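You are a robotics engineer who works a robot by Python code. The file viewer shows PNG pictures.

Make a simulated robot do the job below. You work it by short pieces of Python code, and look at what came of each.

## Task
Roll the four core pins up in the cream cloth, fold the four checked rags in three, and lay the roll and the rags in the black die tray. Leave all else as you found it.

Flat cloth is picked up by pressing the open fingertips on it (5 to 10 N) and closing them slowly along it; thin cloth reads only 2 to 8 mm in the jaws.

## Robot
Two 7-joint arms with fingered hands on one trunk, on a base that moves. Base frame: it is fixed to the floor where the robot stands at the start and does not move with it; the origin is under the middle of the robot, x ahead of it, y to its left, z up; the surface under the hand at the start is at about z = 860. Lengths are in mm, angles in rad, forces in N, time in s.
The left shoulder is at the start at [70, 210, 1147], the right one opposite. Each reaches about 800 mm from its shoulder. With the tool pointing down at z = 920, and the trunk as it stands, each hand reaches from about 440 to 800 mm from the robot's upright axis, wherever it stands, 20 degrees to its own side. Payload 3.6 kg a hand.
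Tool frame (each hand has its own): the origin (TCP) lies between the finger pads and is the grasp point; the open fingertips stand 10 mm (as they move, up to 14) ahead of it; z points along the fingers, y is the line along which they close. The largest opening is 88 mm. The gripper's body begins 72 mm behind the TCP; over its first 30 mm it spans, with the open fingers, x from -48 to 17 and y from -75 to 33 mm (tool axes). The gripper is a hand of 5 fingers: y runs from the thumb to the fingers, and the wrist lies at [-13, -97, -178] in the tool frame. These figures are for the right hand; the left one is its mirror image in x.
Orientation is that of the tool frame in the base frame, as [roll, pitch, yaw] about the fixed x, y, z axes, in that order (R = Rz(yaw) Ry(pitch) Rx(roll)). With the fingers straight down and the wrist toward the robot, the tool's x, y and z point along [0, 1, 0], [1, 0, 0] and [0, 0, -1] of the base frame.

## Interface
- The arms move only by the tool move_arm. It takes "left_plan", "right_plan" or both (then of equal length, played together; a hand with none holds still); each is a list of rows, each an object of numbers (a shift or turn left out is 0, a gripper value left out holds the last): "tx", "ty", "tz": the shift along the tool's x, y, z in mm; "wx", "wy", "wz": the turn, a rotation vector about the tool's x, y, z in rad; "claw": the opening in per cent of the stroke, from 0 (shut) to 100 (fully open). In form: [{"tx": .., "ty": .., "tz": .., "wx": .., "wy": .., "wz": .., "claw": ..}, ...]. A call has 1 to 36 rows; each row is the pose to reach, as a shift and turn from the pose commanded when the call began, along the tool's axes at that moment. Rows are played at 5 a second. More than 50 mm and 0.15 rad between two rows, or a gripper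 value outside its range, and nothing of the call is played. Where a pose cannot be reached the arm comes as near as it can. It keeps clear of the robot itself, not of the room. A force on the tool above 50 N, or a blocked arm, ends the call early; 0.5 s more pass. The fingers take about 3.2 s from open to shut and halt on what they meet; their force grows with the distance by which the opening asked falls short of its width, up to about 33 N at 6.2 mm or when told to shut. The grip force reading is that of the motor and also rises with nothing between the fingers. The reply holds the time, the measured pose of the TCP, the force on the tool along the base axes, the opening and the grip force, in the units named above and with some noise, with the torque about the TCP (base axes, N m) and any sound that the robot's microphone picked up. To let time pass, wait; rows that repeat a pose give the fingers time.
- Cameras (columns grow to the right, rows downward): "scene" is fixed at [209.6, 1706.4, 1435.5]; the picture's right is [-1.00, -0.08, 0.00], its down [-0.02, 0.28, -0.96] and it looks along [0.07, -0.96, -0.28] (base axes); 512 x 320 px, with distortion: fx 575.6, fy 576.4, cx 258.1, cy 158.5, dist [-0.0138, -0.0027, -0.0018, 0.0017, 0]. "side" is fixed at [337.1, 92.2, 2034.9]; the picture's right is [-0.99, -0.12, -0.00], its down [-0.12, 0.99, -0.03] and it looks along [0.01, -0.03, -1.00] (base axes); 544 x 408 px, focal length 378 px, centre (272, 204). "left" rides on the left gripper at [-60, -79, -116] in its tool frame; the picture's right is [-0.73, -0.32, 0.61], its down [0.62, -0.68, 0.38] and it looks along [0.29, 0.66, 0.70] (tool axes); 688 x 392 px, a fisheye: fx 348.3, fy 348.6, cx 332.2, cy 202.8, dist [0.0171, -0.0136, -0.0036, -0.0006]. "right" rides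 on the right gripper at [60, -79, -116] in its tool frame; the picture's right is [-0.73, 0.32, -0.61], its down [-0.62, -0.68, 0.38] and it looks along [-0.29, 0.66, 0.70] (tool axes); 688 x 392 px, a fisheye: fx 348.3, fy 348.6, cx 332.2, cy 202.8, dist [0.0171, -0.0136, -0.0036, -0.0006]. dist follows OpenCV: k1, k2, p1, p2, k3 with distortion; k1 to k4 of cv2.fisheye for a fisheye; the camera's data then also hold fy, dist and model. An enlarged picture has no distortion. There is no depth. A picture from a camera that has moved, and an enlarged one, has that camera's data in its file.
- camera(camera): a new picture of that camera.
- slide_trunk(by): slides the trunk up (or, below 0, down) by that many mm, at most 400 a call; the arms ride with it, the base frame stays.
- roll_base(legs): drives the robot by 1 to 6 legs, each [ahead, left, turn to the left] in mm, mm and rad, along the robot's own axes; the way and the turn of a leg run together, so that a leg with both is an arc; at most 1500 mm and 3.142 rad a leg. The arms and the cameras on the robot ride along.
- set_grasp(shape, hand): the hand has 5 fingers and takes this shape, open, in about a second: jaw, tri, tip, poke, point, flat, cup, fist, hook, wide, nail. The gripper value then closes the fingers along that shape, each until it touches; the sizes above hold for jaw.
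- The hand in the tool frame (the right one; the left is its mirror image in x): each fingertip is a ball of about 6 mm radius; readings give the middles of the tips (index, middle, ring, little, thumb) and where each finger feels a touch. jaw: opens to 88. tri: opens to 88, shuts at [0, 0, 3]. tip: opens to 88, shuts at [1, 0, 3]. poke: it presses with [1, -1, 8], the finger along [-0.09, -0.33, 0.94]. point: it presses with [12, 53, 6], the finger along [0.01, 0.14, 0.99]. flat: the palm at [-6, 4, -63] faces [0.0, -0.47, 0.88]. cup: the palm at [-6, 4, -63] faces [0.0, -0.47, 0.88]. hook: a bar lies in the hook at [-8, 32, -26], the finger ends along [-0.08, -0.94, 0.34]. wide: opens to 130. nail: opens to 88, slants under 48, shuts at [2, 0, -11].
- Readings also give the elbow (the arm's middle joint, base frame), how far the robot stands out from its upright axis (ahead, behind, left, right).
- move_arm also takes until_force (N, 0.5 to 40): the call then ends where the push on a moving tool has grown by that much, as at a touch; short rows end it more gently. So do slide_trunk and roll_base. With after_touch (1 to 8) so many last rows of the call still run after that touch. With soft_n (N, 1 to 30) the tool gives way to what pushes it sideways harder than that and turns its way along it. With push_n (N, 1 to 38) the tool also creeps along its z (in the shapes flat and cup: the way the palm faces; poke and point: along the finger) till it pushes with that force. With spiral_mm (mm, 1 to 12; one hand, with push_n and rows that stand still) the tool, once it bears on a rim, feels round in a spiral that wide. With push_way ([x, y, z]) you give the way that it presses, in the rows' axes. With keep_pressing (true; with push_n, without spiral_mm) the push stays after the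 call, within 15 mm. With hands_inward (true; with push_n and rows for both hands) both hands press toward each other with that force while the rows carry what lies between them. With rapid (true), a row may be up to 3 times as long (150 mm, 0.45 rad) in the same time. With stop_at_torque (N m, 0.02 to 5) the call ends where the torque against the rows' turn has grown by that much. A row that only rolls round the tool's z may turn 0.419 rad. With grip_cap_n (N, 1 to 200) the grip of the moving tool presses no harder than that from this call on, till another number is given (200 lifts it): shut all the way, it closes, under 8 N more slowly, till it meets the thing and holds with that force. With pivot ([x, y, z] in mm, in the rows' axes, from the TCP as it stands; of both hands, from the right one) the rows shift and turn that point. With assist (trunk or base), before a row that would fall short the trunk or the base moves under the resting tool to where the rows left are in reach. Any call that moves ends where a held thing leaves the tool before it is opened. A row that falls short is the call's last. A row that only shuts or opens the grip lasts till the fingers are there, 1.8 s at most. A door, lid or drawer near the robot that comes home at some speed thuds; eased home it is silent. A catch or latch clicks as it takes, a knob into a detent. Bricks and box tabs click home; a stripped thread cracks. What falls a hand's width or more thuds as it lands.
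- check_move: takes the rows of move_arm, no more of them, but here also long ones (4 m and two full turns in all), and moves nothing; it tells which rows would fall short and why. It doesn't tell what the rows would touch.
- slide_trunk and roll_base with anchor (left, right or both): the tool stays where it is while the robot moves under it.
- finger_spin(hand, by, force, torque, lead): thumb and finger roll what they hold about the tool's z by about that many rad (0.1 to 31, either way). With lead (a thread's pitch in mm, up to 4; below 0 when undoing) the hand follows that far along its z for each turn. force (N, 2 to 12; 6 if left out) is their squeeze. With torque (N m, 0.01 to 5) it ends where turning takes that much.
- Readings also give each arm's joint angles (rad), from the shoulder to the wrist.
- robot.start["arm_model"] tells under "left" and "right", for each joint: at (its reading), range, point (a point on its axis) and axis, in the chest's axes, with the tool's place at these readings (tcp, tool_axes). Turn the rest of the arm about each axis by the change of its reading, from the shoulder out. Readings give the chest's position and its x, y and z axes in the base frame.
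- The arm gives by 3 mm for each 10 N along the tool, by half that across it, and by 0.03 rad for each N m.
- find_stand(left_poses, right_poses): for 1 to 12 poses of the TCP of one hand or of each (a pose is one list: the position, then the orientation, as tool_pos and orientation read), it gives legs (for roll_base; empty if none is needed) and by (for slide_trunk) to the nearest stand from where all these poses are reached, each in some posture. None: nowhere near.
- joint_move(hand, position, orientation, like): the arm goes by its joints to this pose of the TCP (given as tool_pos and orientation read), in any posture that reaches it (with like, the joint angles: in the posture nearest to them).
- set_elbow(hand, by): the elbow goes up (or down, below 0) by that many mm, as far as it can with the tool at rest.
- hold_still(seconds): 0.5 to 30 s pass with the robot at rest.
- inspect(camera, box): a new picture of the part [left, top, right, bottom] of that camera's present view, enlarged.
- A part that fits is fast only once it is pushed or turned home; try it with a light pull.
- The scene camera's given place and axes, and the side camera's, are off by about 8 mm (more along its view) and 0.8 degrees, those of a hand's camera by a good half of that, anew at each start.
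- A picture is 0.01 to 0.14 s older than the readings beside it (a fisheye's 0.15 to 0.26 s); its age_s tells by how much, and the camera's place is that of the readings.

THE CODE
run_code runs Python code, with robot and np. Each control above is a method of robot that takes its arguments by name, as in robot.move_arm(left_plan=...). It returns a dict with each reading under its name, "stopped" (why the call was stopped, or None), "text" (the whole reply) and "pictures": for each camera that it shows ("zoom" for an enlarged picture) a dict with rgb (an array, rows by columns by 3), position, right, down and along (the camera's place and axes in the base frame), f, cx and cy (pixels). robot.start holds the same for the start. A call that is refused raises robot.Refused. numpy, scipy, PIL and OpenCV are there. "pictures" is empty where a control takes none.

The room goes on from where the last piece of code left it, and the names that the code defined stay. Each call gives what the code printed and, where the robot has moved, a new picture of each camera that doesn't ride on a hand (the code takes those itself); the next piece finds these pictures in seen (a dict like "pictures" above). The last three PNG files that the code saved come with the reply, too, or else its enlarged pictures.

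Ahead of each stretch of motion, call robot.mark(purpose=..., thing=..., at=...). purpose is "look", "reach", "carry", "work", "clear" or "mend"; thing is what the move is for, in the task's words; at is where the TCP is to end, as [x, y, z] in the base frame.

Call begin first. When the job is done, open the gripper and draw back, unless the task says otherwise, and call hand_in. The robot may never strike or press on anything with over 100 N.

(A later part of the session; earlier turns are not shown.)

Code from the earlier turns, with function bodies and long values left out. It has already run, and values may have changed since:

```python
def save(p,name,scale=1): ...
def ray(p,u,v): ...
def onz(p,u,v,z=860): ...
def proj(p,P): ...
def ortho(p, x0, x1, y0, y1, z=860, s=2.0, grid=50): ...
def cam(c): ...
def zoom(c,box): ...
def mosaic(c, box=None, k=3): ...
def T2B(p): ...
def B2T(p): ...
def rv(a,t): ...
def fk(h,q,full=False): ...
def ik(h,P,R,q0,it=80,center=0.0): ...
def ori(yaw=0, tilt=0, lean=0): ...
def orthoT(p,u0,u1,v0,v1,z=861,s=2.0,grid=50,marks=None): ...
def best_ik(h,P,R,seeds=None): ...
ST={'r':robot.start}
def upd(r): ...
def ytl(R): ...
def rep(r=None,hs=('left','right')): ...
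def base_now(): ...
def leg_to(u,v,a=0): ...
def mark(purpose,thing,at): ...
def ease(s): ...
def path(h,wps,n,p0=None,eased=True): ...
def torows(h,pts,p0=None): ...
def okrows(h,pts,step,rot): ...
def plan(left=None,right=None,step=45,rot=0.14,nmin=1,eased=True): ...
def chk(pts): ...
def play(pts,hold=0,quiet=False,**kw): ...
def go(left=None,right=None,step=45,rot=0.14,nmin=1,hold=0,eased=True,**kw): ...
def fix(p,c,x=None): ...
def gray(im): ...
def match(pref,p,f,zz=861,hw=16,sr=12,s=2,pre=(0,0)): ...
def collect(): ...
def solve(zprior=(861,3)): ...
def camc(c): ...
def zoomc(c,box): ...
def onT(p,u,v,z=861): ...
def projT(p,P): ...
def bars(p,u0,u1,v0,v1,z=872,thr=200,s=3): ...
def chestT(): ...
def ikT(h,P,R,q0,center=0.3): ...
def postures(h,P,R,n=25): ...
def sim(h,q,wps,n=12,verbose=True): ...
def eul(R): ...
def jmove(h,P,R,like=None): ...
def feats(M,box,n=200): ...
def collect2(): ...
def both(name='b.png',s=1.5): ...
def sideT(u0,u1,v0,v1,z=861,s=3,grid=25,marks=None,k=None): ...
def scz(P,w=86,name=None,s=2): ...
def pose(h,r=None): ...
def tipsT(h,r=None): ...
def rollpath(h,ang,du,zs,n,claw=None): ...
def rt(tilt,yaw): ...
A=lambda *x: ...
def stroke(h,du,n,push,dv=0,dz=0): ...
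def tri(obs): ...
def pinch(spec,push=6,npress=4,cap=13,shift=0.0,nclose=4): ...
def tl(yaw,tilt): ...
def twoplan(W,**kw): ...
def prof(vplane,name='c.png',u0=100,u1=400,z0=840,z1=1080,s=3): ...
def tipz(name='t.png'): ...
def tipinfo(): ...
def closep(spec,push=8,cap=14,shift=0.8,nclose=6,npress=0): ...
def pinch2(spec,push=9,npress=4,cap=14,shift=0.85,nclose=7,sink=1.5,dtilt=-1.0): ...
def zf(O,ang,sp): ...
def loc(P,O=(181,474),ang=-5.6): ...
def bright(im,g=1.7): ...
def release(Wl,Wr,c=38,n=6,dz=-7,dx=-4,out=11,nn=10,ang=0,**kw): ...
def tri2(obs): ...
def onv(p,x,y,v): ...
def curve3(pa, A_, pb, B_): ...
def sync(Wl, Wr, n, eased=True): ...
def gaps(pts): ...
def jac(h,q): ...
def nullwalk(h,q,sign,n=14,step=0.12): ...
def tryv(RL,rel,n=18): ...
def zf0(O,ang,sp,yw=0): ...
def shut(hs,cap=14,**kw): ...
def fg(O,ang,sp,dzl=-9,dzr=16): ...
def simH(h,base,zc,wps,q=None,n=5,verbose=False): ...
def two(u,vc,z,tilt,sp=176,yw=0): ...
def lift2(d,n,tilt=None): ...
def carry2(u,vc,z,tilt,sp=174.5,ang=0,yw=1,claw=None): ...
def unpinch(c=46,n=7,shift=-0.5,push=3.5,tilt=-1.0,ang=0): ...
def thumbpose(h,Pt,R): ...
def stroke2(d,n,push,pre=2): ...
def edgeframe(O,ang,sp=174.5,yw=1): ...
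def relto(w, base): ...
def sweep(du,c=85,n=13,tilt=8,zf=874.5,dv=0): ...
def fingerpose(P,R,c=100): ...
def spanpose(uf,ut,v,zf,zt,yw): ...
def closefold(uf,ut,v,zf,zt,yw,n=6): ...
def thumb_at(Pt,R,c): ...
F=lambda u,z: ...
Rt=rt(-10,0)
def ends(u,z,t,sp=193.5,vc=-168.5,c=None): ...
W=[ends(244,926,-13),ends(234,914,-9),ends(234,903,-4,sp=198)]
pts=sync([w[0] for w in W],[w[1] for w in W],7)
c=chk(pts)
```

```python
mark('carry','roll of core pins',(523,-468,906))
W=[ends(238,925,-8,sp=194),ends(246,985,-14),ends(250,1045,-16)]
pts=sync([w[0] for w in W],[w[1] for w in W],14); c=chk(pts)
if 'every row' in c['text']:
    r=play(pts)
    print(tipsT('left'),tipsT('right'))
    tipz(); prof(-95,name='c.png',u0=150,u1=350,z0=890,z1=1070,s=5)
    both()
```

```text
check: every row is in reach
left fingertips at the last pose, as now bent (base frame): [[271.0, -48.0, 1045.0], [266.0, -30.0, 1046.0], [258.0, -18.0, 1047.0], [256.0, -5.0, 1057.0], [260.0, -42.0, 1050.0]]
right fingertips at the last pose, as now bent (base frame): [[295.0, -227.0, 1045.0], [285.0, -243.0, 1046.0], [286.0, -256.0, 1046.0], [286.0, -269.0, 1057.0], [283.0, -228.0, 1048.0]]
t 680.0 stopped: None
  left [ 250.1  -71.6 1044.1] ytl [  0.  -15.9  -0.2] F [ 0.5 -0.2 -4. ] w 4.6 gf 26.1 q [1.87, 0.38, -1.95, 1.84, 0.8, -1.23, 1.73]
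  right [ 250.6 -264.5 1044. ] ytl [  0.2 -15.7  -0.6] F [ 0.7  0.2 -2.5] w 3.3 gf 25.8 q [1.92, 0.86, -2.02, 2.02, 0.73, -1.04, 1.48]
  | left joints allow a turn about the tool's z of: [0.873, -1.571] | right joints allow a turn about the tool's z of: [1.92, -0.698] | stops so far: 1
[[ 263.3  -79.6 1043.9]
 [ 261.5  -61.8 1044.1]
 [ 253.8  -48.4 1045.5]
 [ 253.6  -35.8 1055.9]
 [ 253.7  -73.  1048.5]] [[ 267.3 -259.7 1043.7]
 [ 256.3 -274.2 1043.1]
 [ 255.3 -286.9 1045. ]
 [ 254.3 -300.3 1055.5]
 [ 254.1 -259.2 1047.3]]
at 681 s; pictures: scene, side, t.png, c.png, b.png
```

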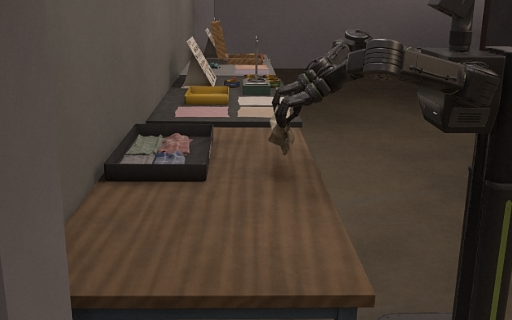

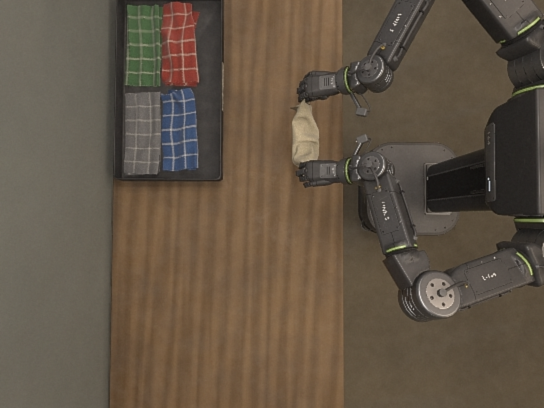

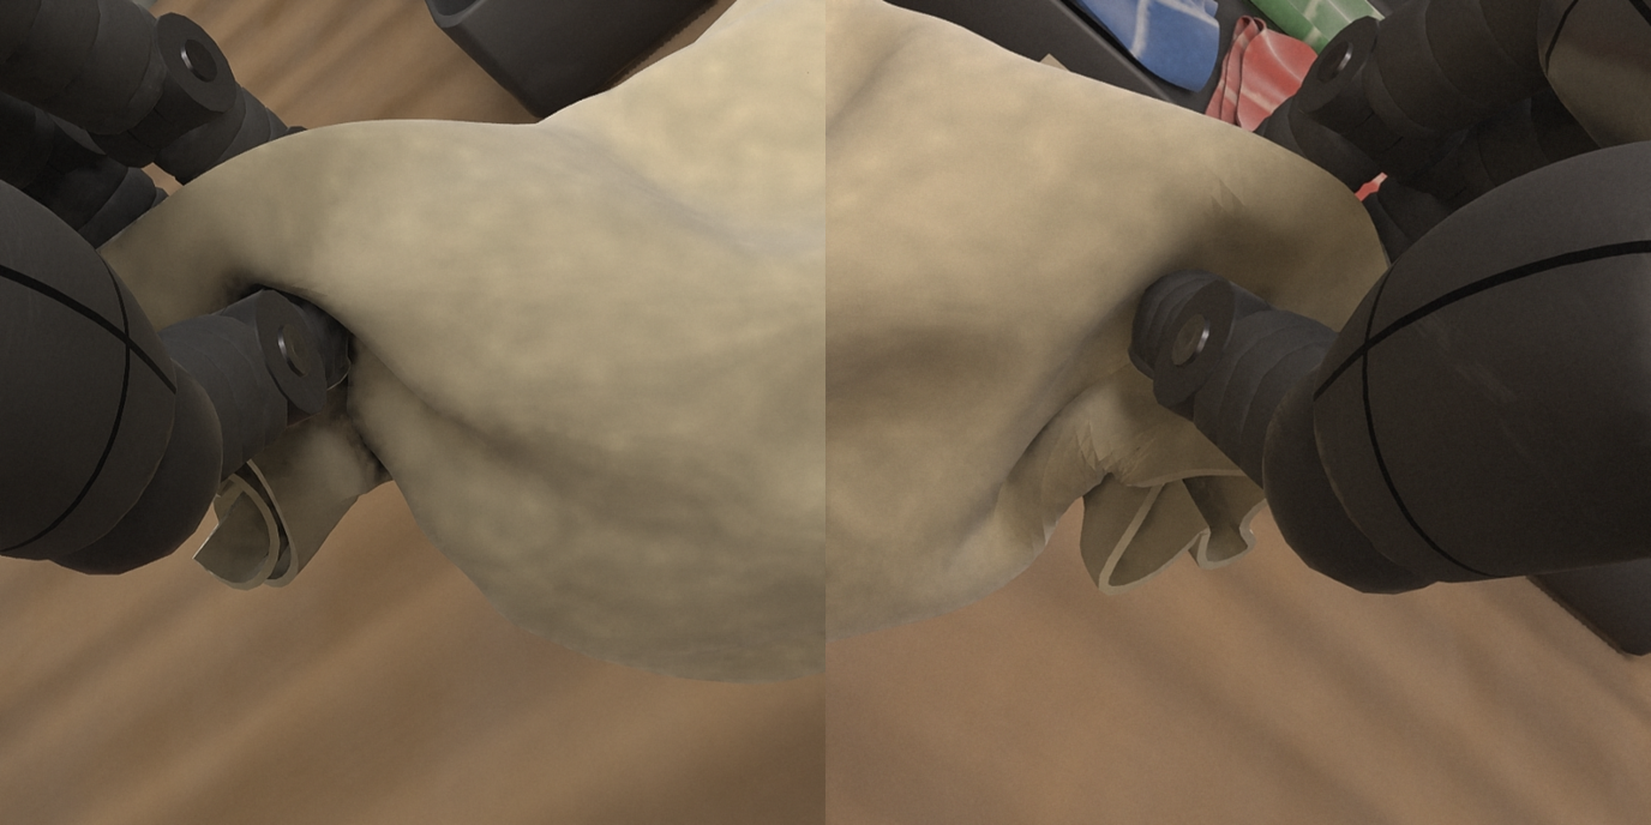

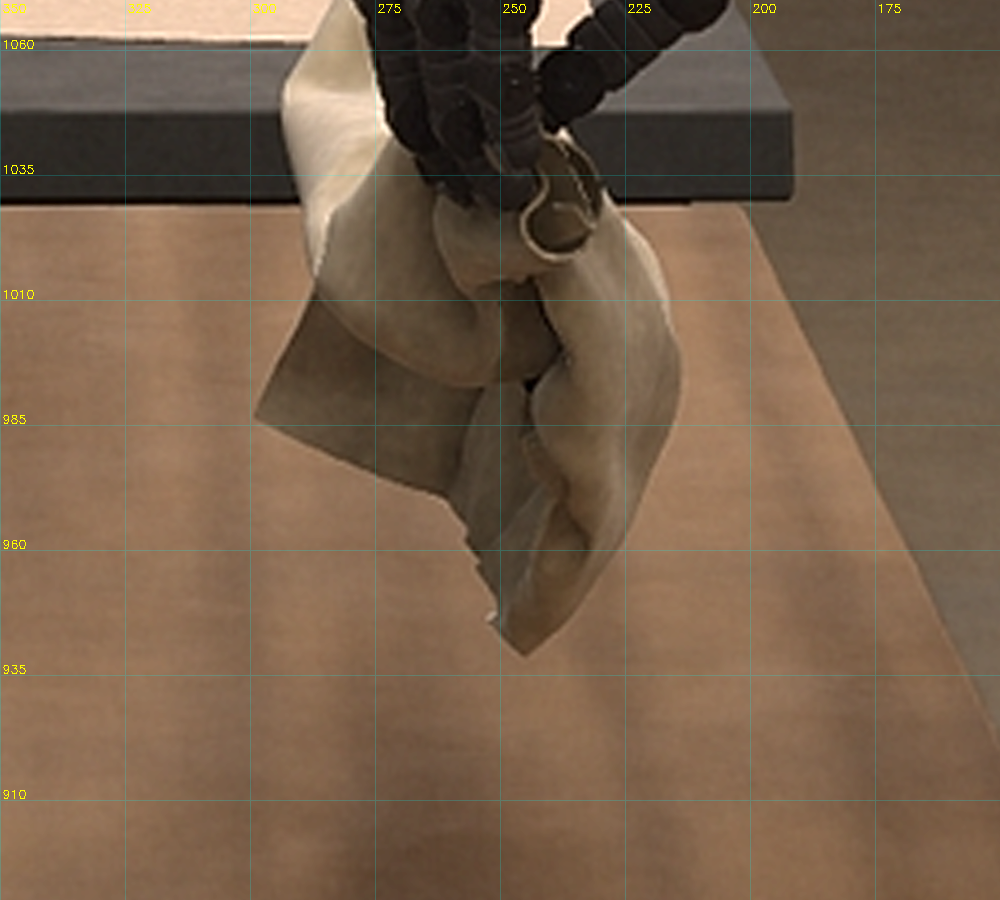

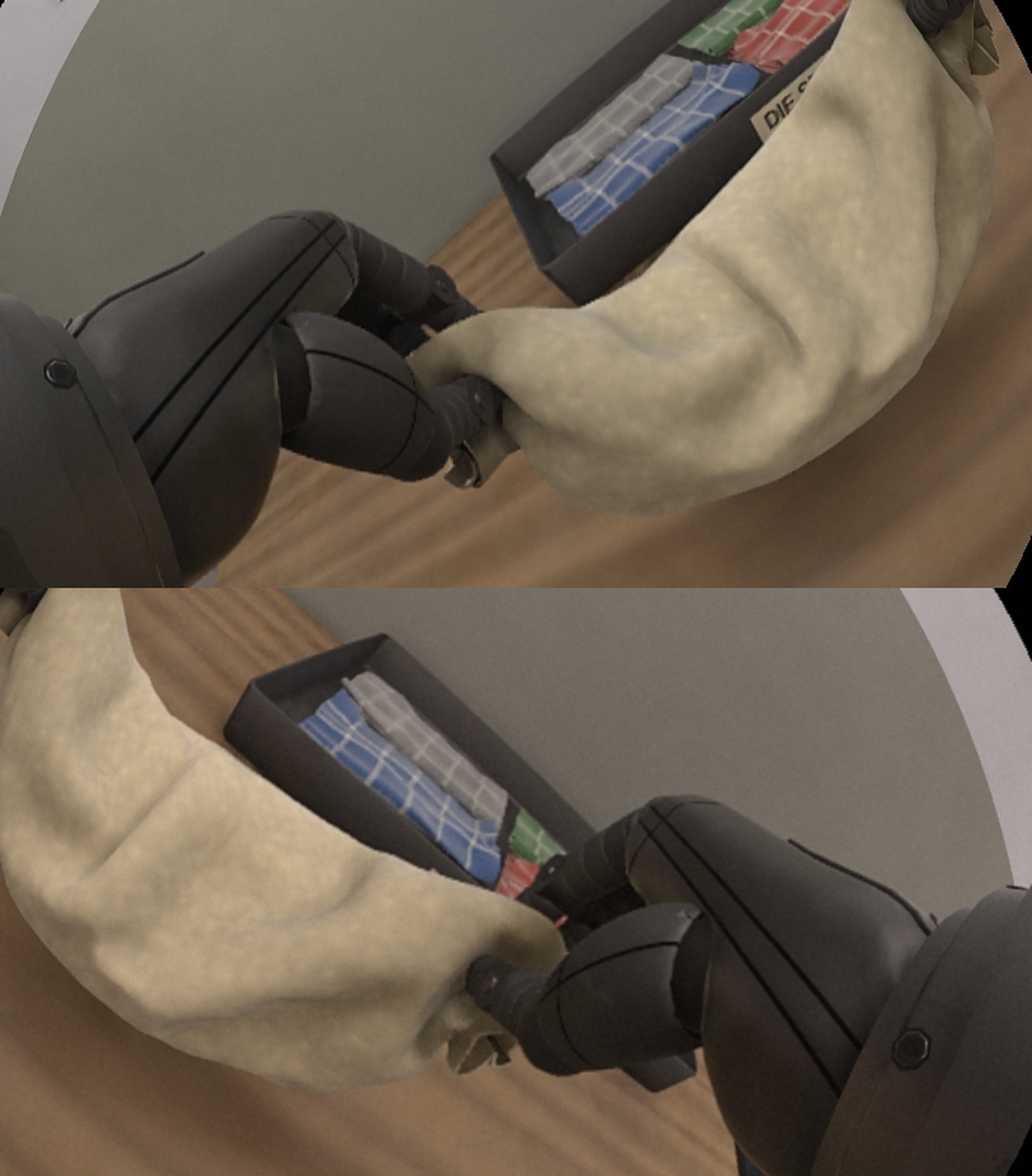

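```python
BASE=(0,-383,0)
for h,i in (('left',0),('right',1)):
    print(simH(h,BASE,ST['r']['chest position'][2],[ends(582,1045,-16,vc=-467)[i],ends(575,975,-16,vc=-467)[i],ends(530,930,-8,vc=-467)[i],ends(525,903,0,vc=-467)[i]]))
r=upd(robot.roll_base(legs=[leg_to(BASE[0],BASE[1],0)])); rep(r); print(base_now())
a,b=both()
prof(-395,name='c.png',u0=470,u1=720,z0=850,z1=1070,s=4)
```

```text
[(np.float64(0.0), 0.27, 1.82), (np.float64(0.0), 0.23, 1.81), (np.float64(0.0), 0.22, 1.88), (np.float64(0.0), 0.24, 1.79)]
[(np.float64(0.0), 0.31, 2.01), (np.float64(0.0), 0.32, 2.0), (np.float64(0.0), 0.29, 2.07), (np.float64(0.0), 0.29, 1.98)]
t 684.4 stopped: None
  left [ 578.5 -370.6 1044.6] ytl [ -0.1 -15.9  -0.2] F [ 1.  -0.4 -3.5] w 4.6 gf 26.1 q [1.87, 0.38, -1.95, 1.85, 0.8, -1.23, 1.73]
  right [ 578.6 -563.8 1044.2] ytl [ -0.  -15.7  -0.3] F [ 0.1 -0.  -2.9] w 3.1 gf 25.6 q [1.92, 0.86, -2.01, 2.02, 0.73, -1.04, 1.48]
  | stops so far: 1
(np.float64(-3.3990881578213754), np.float64(-383.8133611531722), np.float64(-0.00466474674592432))
at 685 s; pictures: scene, side, b.png, c.png
```

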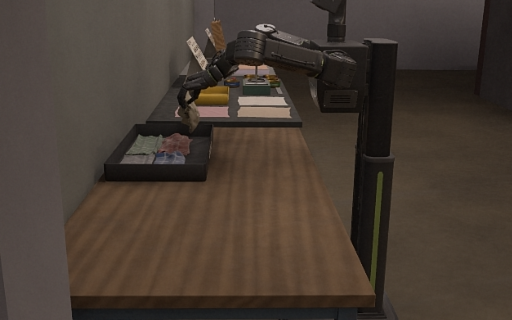

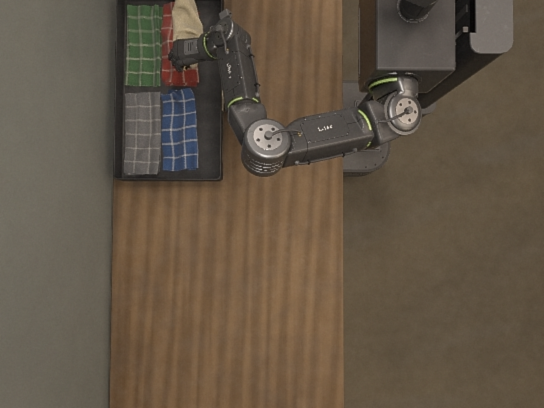

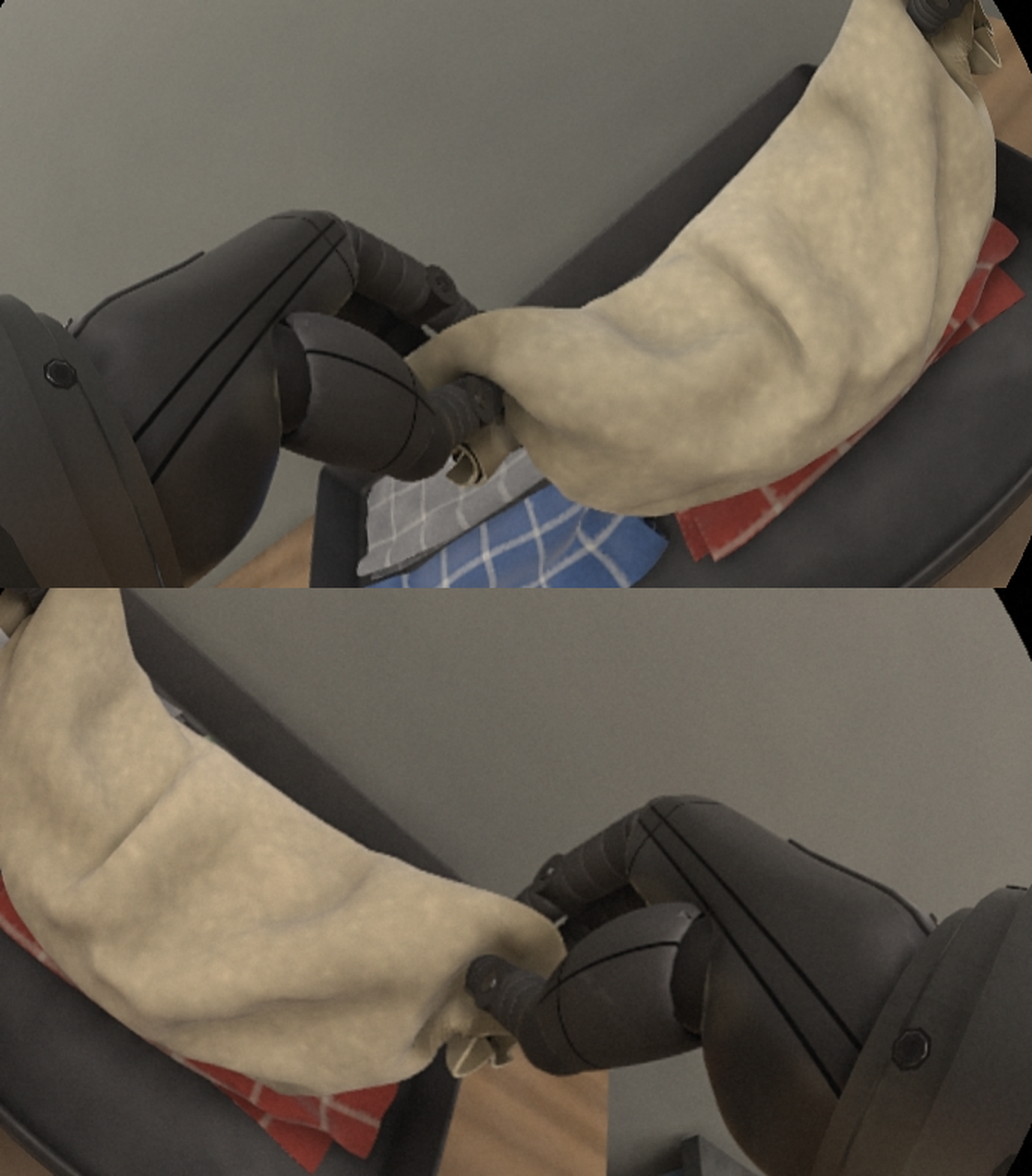

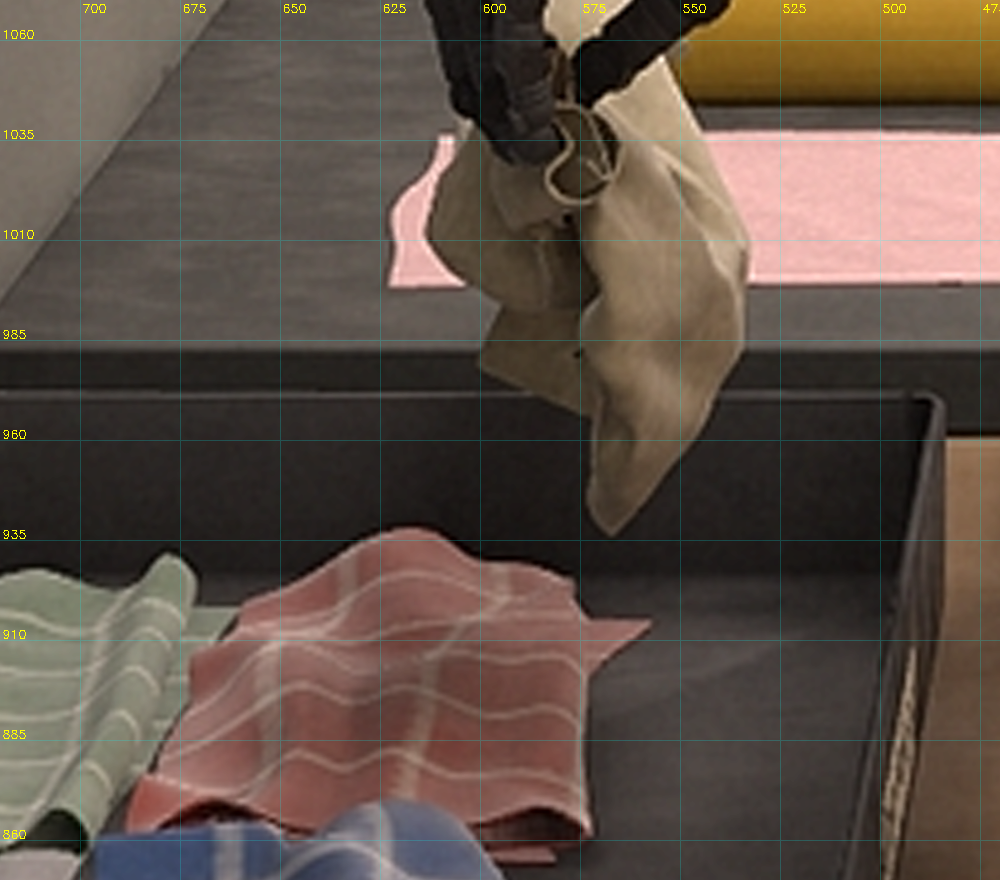

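```python
E=lambda u,z,t,sp=193.5,c=None: ends(u,z,t,sp=sp,vc=-467,c=c)
W=[E(576,1000,-16),E(573,974,-16),E(554,957,-15),E(534,941,-11),E(527,930,-8)]
pts=sync([w[0] for w in W],[w[1] for w in W],13); c=chk(pts)
if 'every row' in c['text']:
    r=play(pts)
    prof(-395,name='c.png',u0=470,u1=670,z0=845,z1=985,s=5)
    both(); save(sideT(470,700,-630,-320,z=880,s=3,grid=25),'a.png')
```

```text
check: every row is in reach
left fingertips at the last pose, as now bent (base frame): [[581.0, -313.0, 928.0], [577.0, -295.0, 928.0], [569.0, -283.0, 931.0], [568.0, -270.0, 941.0], [571.0, -307.0, 934.0]]
right fingertips at the last pose, as now bent (base frame): [[605.0, -492.0, 927.0], [595.0, -507.0, 929.0], [596.0, -521.0, 931.0], [598.0, -534.0, 941.0], [593.0, -493.0, 933.0]]
t 688.3 stopped: None
  left [ 527.5 -370.5  928.9] ytl [-0.1 -8.   0.3] F [ 0.9 -0.5 -2.8] w 4.6 gf 26.3 q [1.69, 0.35, -2.04, 1.9, 0.69, -1.24, 1.87]
  right [ 527.7 -563.6  928.9] ytl [ 0.  -8.   0.1] F [-0.3  0.8 -2. ] w 3.1 gf 26.1 q [1.71, 0.87, -2.1, 2.08, 0.56, -1.03, 1.64]
  | left joints allow a turn about the tool's z of: [1.047, -1.745] | right joints allow a turn about the tool's z of: [2.094, -0.698] | stops so far: 1
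at 689 s; pictures: scene, side, c.png, b.png, a.png
```

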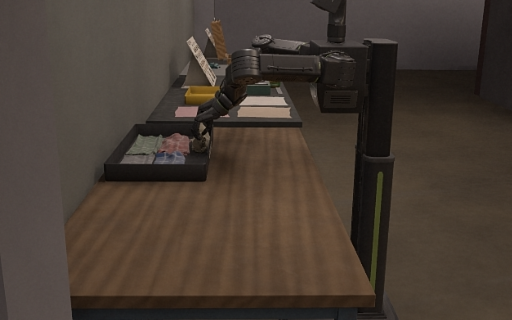

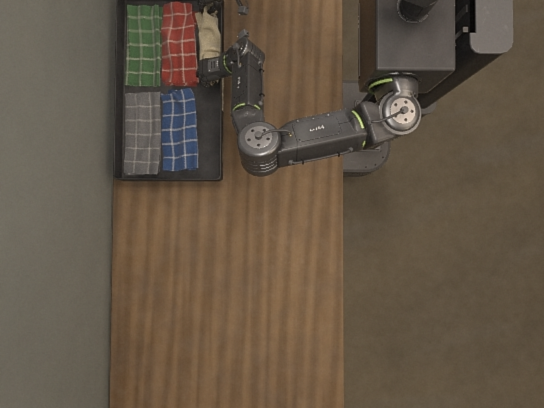

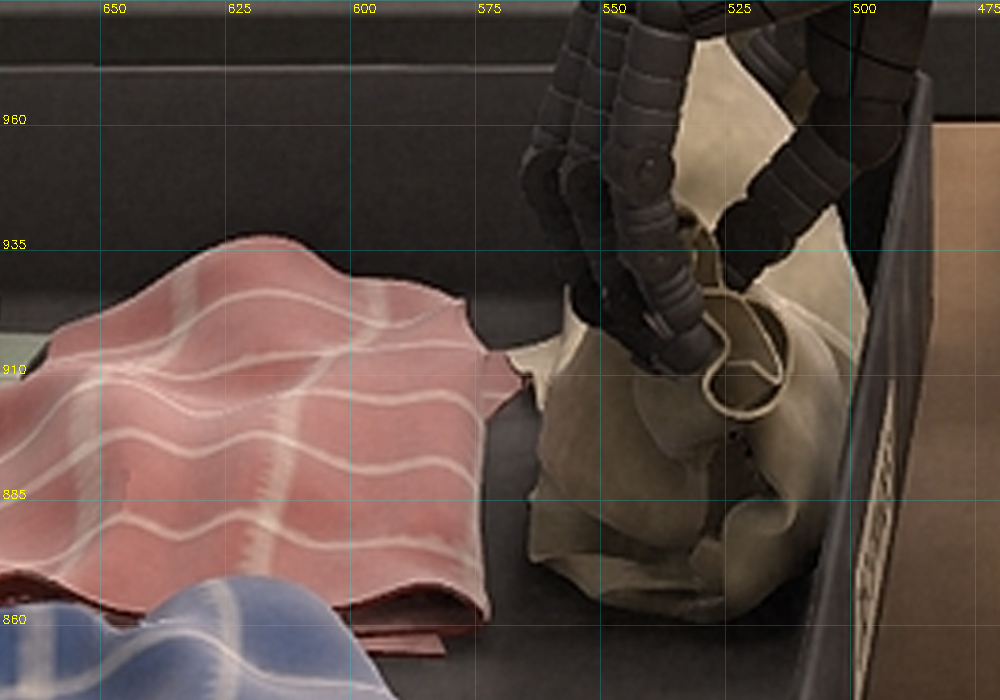

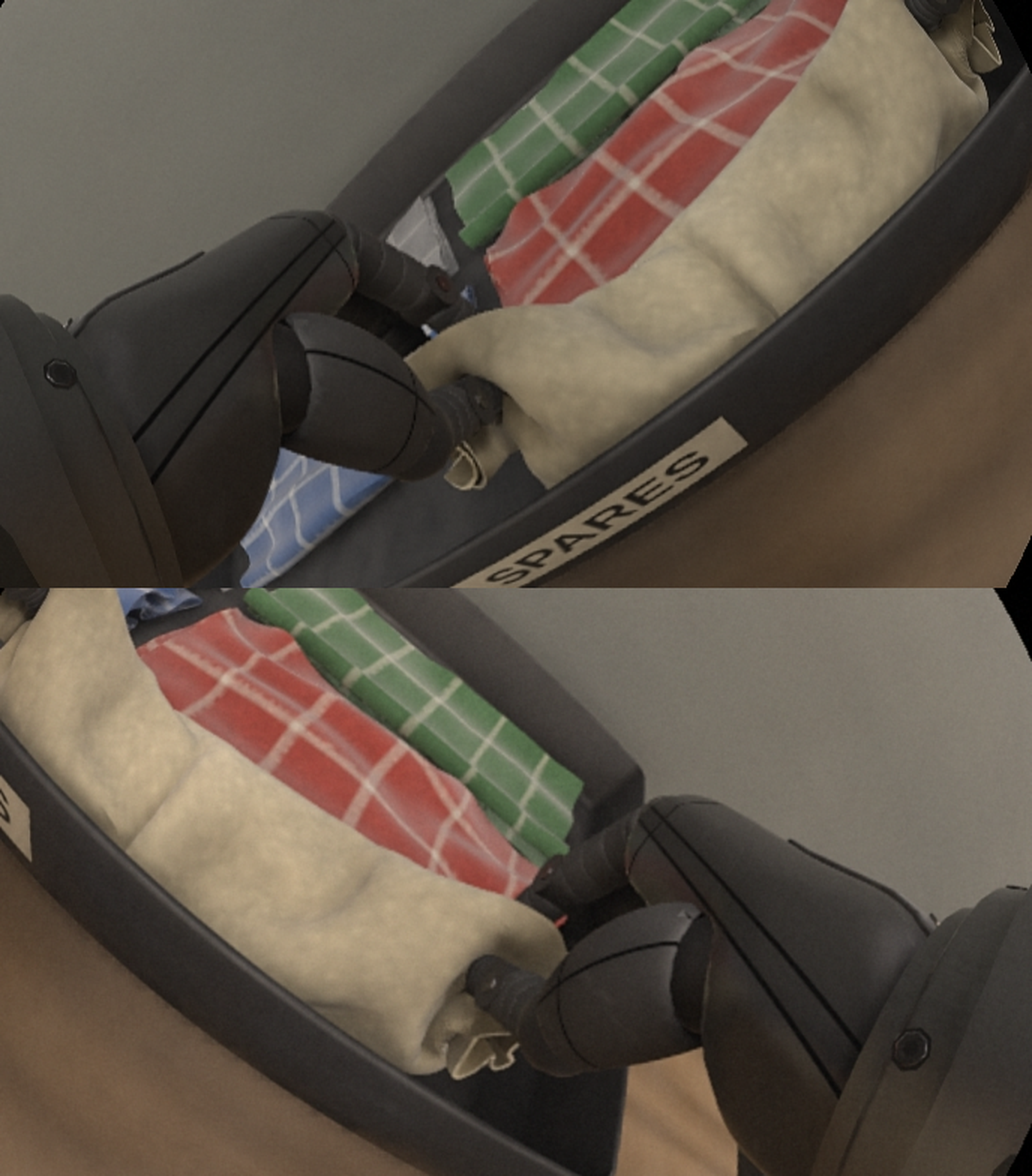

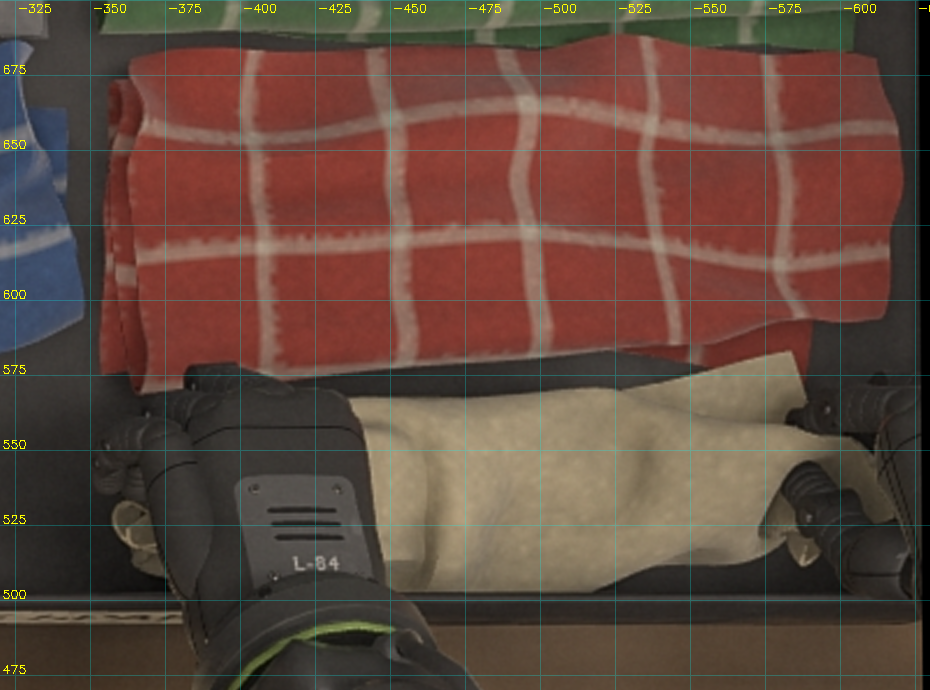

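```python
W=[E(526,916,-4,197),E(528,903,2,204),E(532,893,8,211)]
pts=sync([w[0] for w in W],[w[1] for w in W],8); c=chk(pts)
if 'every row' in c['text']:
    r=play(pts)
    prof(-395,name='c.png',u0=470,u1=670,z0=845,z1=985,s=5)
    both(); save(sideT(470,700,-630,-320,z=880,s=3,grid=25),'a.png')
```

```text
check: every row is in reach
left fingertips at the last pose, as now bent (base frame): [[583.0, -304.0, 888.0], [579.0, -286.0, 889.0], [572.0, -274.0, 893.0], [574.0, -260.0, 903.0], [576.0, -297.0, 896.0]]
right fingertips at the last pose, as now bent (base frame): [[609.0, -501.0, 887.0], [600.0, -516.0, 892.0], [601.0, -530.0, 894.0], [606.0, -542.0, 903.0], [599.0, -502.0, 895.0]]
t 690.8 stopped: None
  left [ 531.1 -361.6  893.9] ytl [ 0.   8.1 -0.4] F [-0.5 -0.   0.4] w 4.6 gf 26.1 q [1.63, 0.35, -2.0, 1.69, 1.02, -1.09, 1.59]
  right [ 531.2 -573.   894.3] ytl [ 0.1  8.  -0. ] F [ 0.3 -0.1  0.7] w 3.1 gf 26.2 q [1.71, 0.79, -2.12, 1.85, 0.99, -0.92, 1.34]
  | left joints allow a turn about the tool's z of: [2.094, -1.222] | right joints allow a turn about the tool's z of: [1.571, -0.524] | stops so far: 1
at 691 s; pictures: scene, side, c.png, b.png, a.png
```

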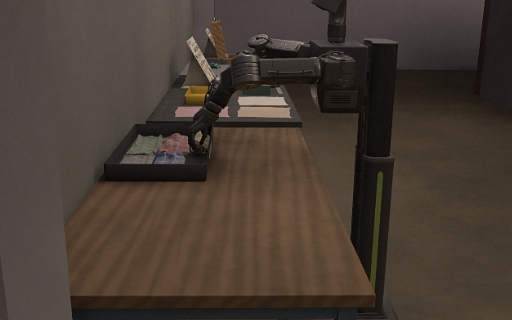

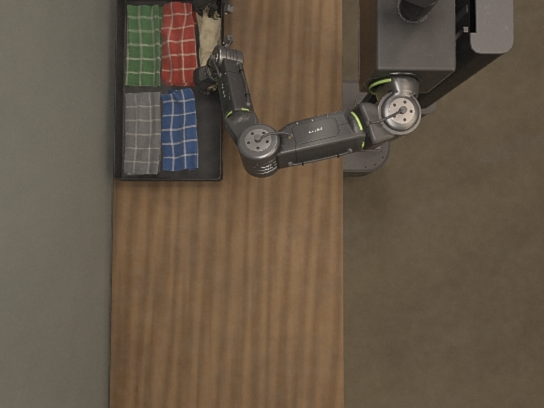

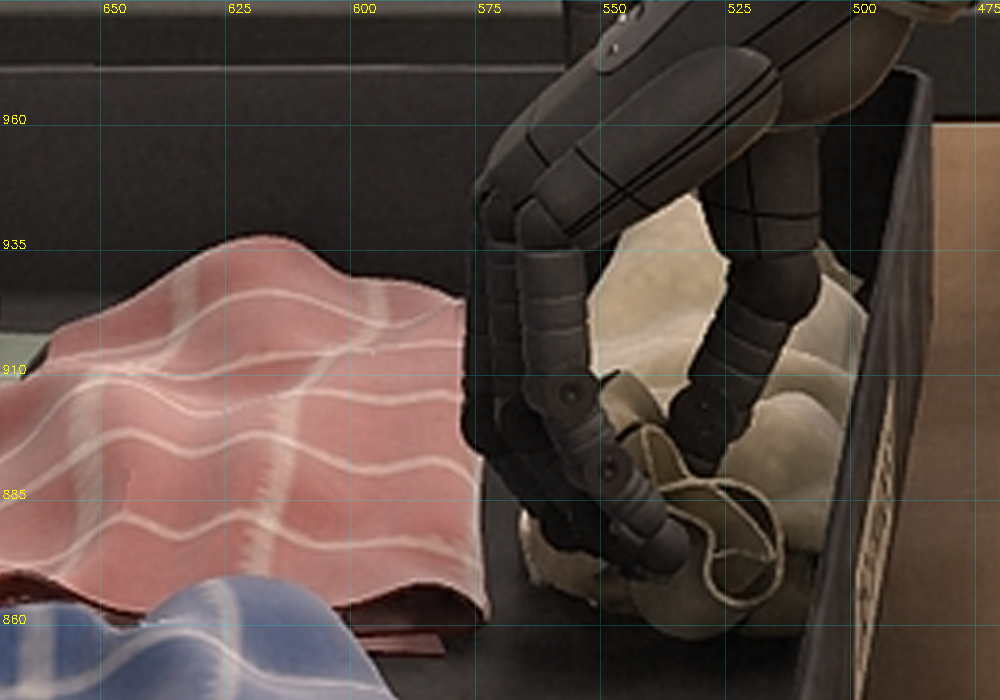

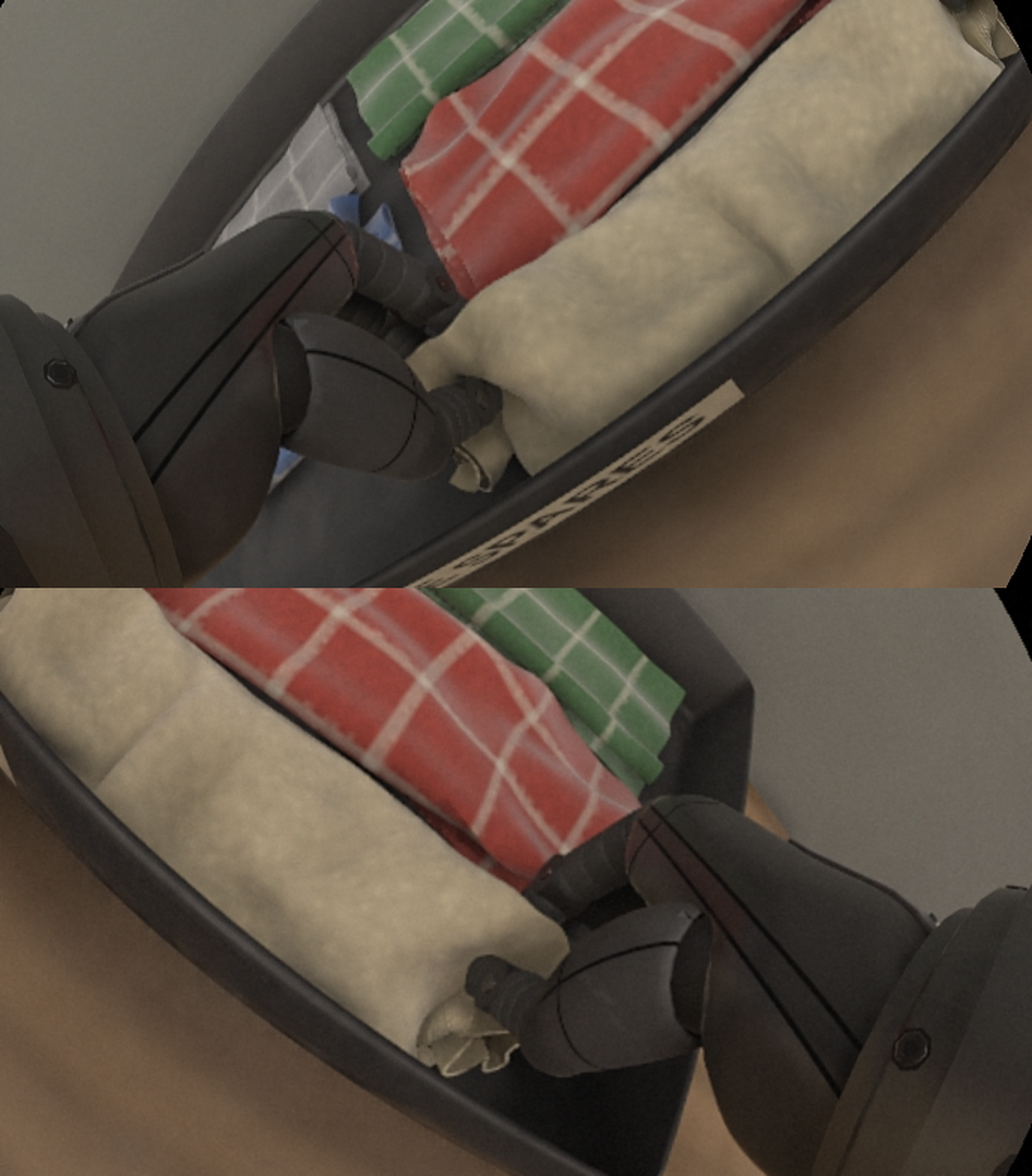

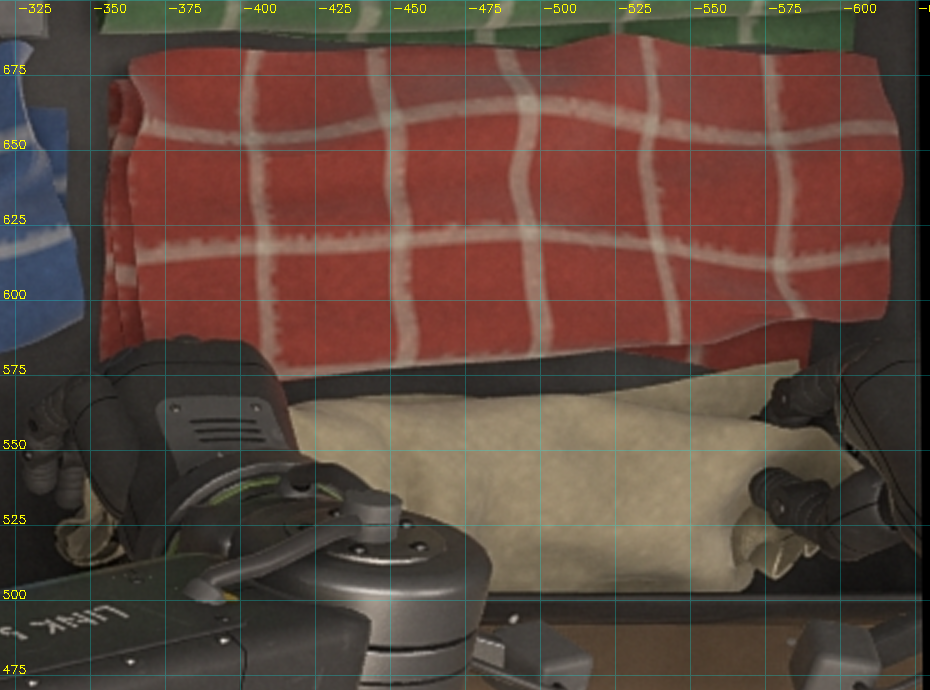

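```python
mark('clear','roll of core pins',(540,-467,965))
rows=[E(533,893,8,211,10),E(535,893,8,211,20),E(537,893.5,8,211,28),E(538,895,8,211,34),E(539,901,8,212,36),E(540,914,7,213,38),E(540,932,6,214,44),E(540,950,4,215,50),E(540,964,3,216,55)]
pts={'left':[w[0] for w in rows],'right':[w[1] for w in rows]}; c=chk(pts)
if 'every row' in c['text']:
    r=play(pts)
    prof(-395,name='c.png',u0=470,u1=670,z0=835,z1=985,s=5)
    both(); save(sideT(470,700,-630,-300,z=880,s=3,grid=25),'a.png')
```

```text
check: every row is in reach
left fingertips at the last pose, as now bent (base frame): [[592.0, -300.0, 959.0], [588.0, -282.0, 961.0], [581.0, -270.0, 964.0], [582.0, -257.0, 974.0], [584.0, -294.0, 967.0]]
right fingertips at the last pose, as now bent (base frame): [[618.0, -501.0, 958.0], [609.0, -517.0, 962.0], [610.0, -531.0, 964.0], [614.0, -543.0, 974.0], [608.0, -503.0, 966.0]]
t 693.2 stopped: None
  left [ 540.6 -359.2  963.9] ytl [ 0.1  2.8 -0.1] F [ 0.1 -0.3 -0.2] w 46.9 gf 0.1 q [1.77, 0.39, -1.98, 1.78, 1.05, -1.15, 1.6]
  right [ 540.4 -575.1  963.6] ytl [0. 3. 0.] F [ 0.1  0.3 -0.1] w 46.9 gf 0.1 q [1.86, 0.84, -2.1, 1.94, 1.03, -0.98, 1.32]
  | left joints allow a turn about the tool's z of: [2.094, -1.396] | right joints allow a turn about the tool's z of: [1.571, -1.92] | stops so far: 1
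at 693 s; pictures: scene, side, c.png, b.png, a.png
```

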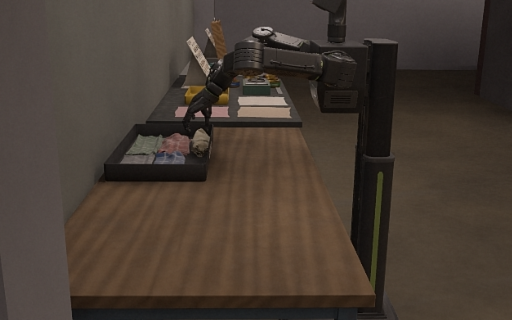

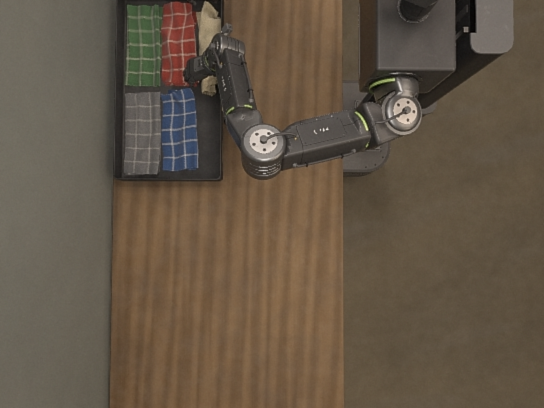

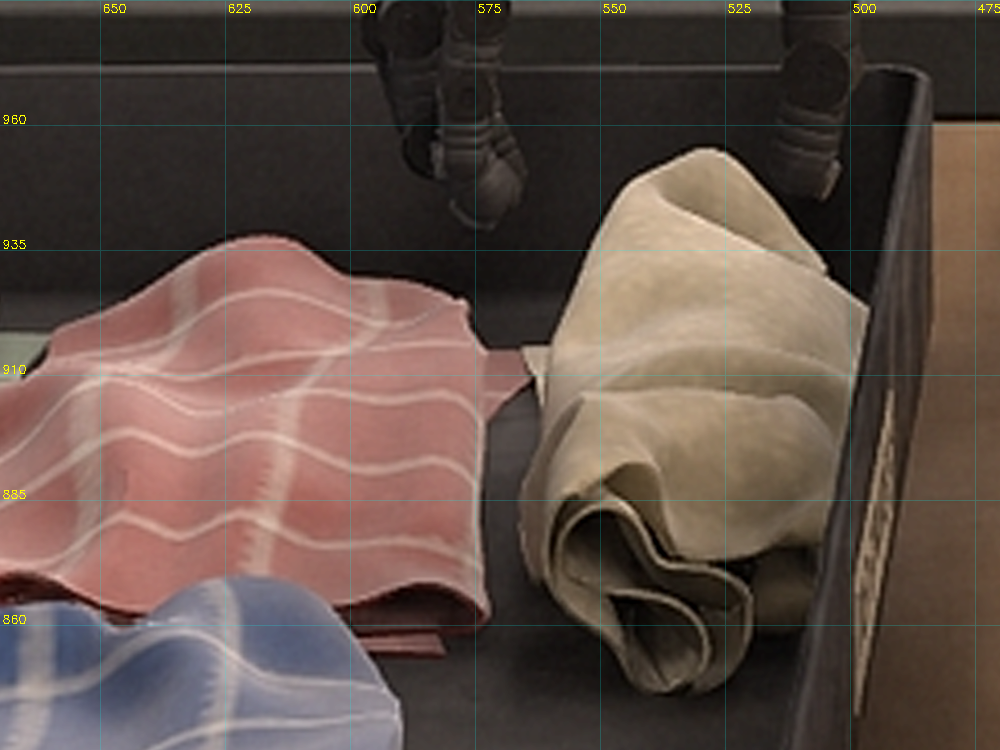

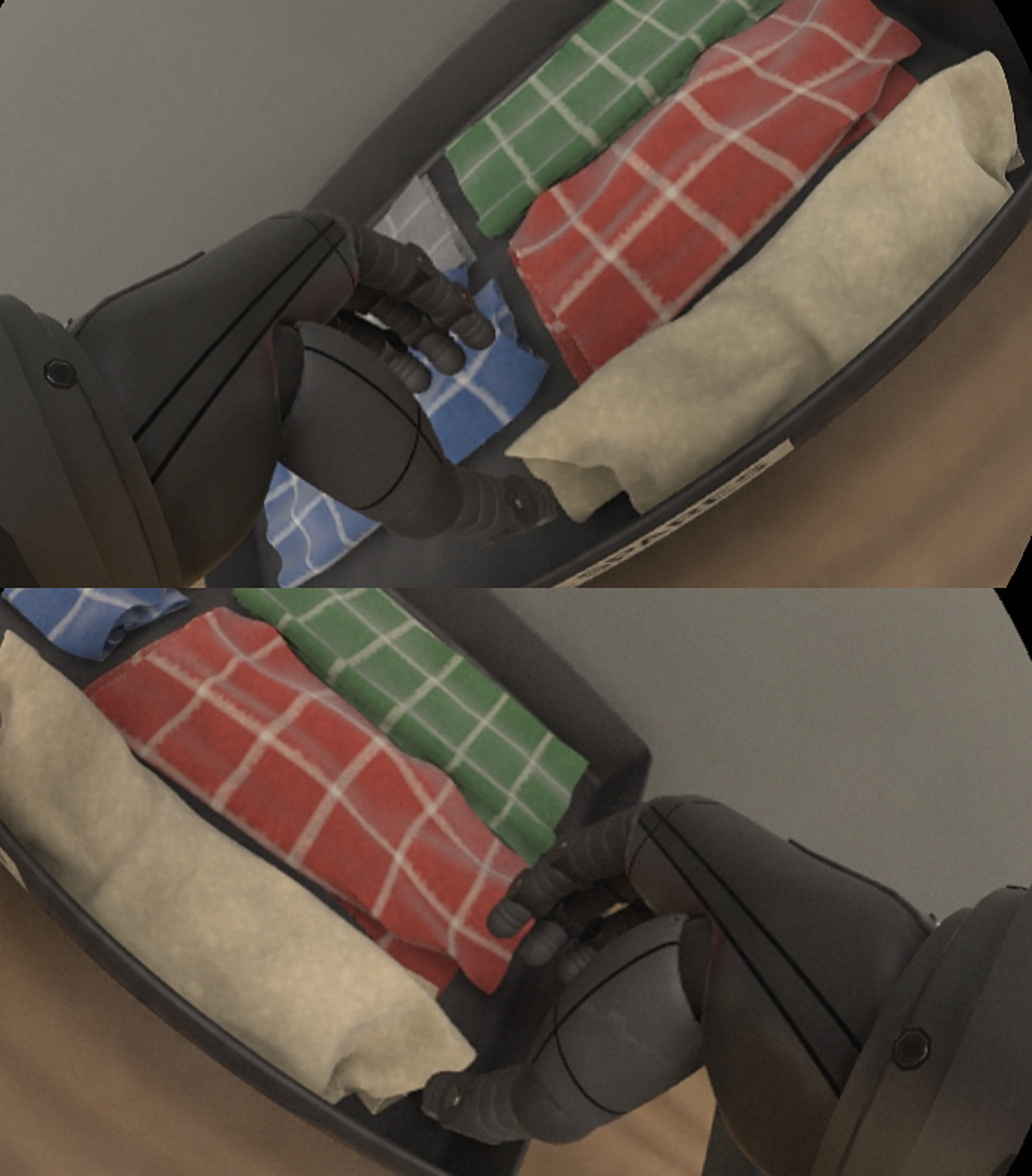

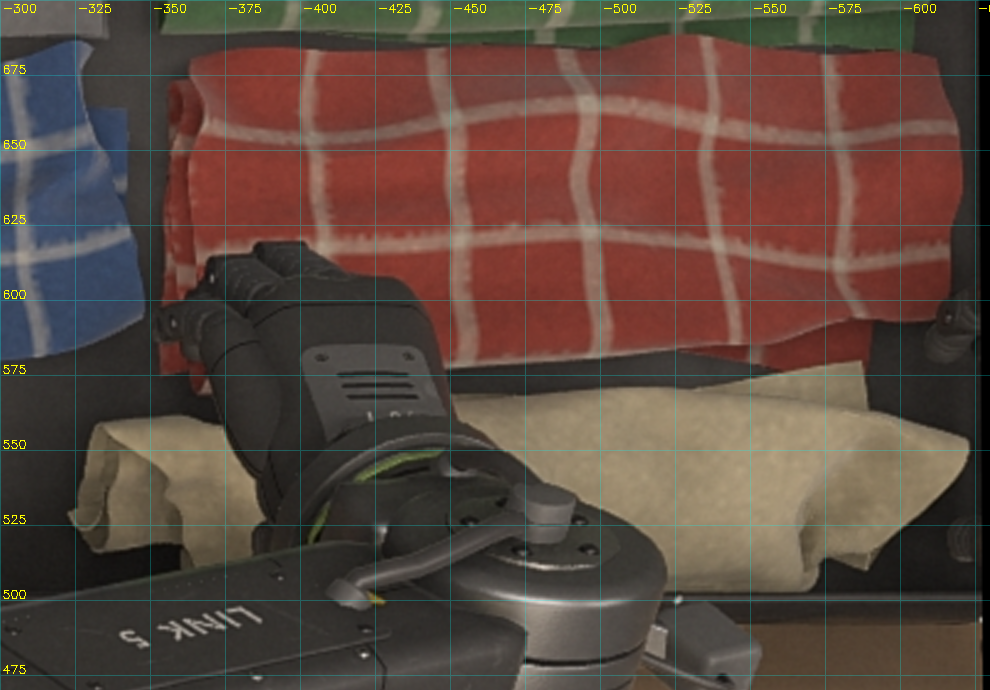

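```python
zr=zoomc('right',[0,0,140,90]); save(zr['rgb'],'d.png',1.3)
zr2=zoomc('right',[190,230,350,370]); zl2=zoomc('left',[310,230,470,370])
save(np.hstack([zl2['rgb'],zr2['rgb']]),'e.png',1.0)
p=camc('side'); save(orthoT(p,-50,850,-640,660,z=862,s=1,grid=100),'a.png')
```

```text
at 693 s; pictures: d.png, e.png, a.png
```

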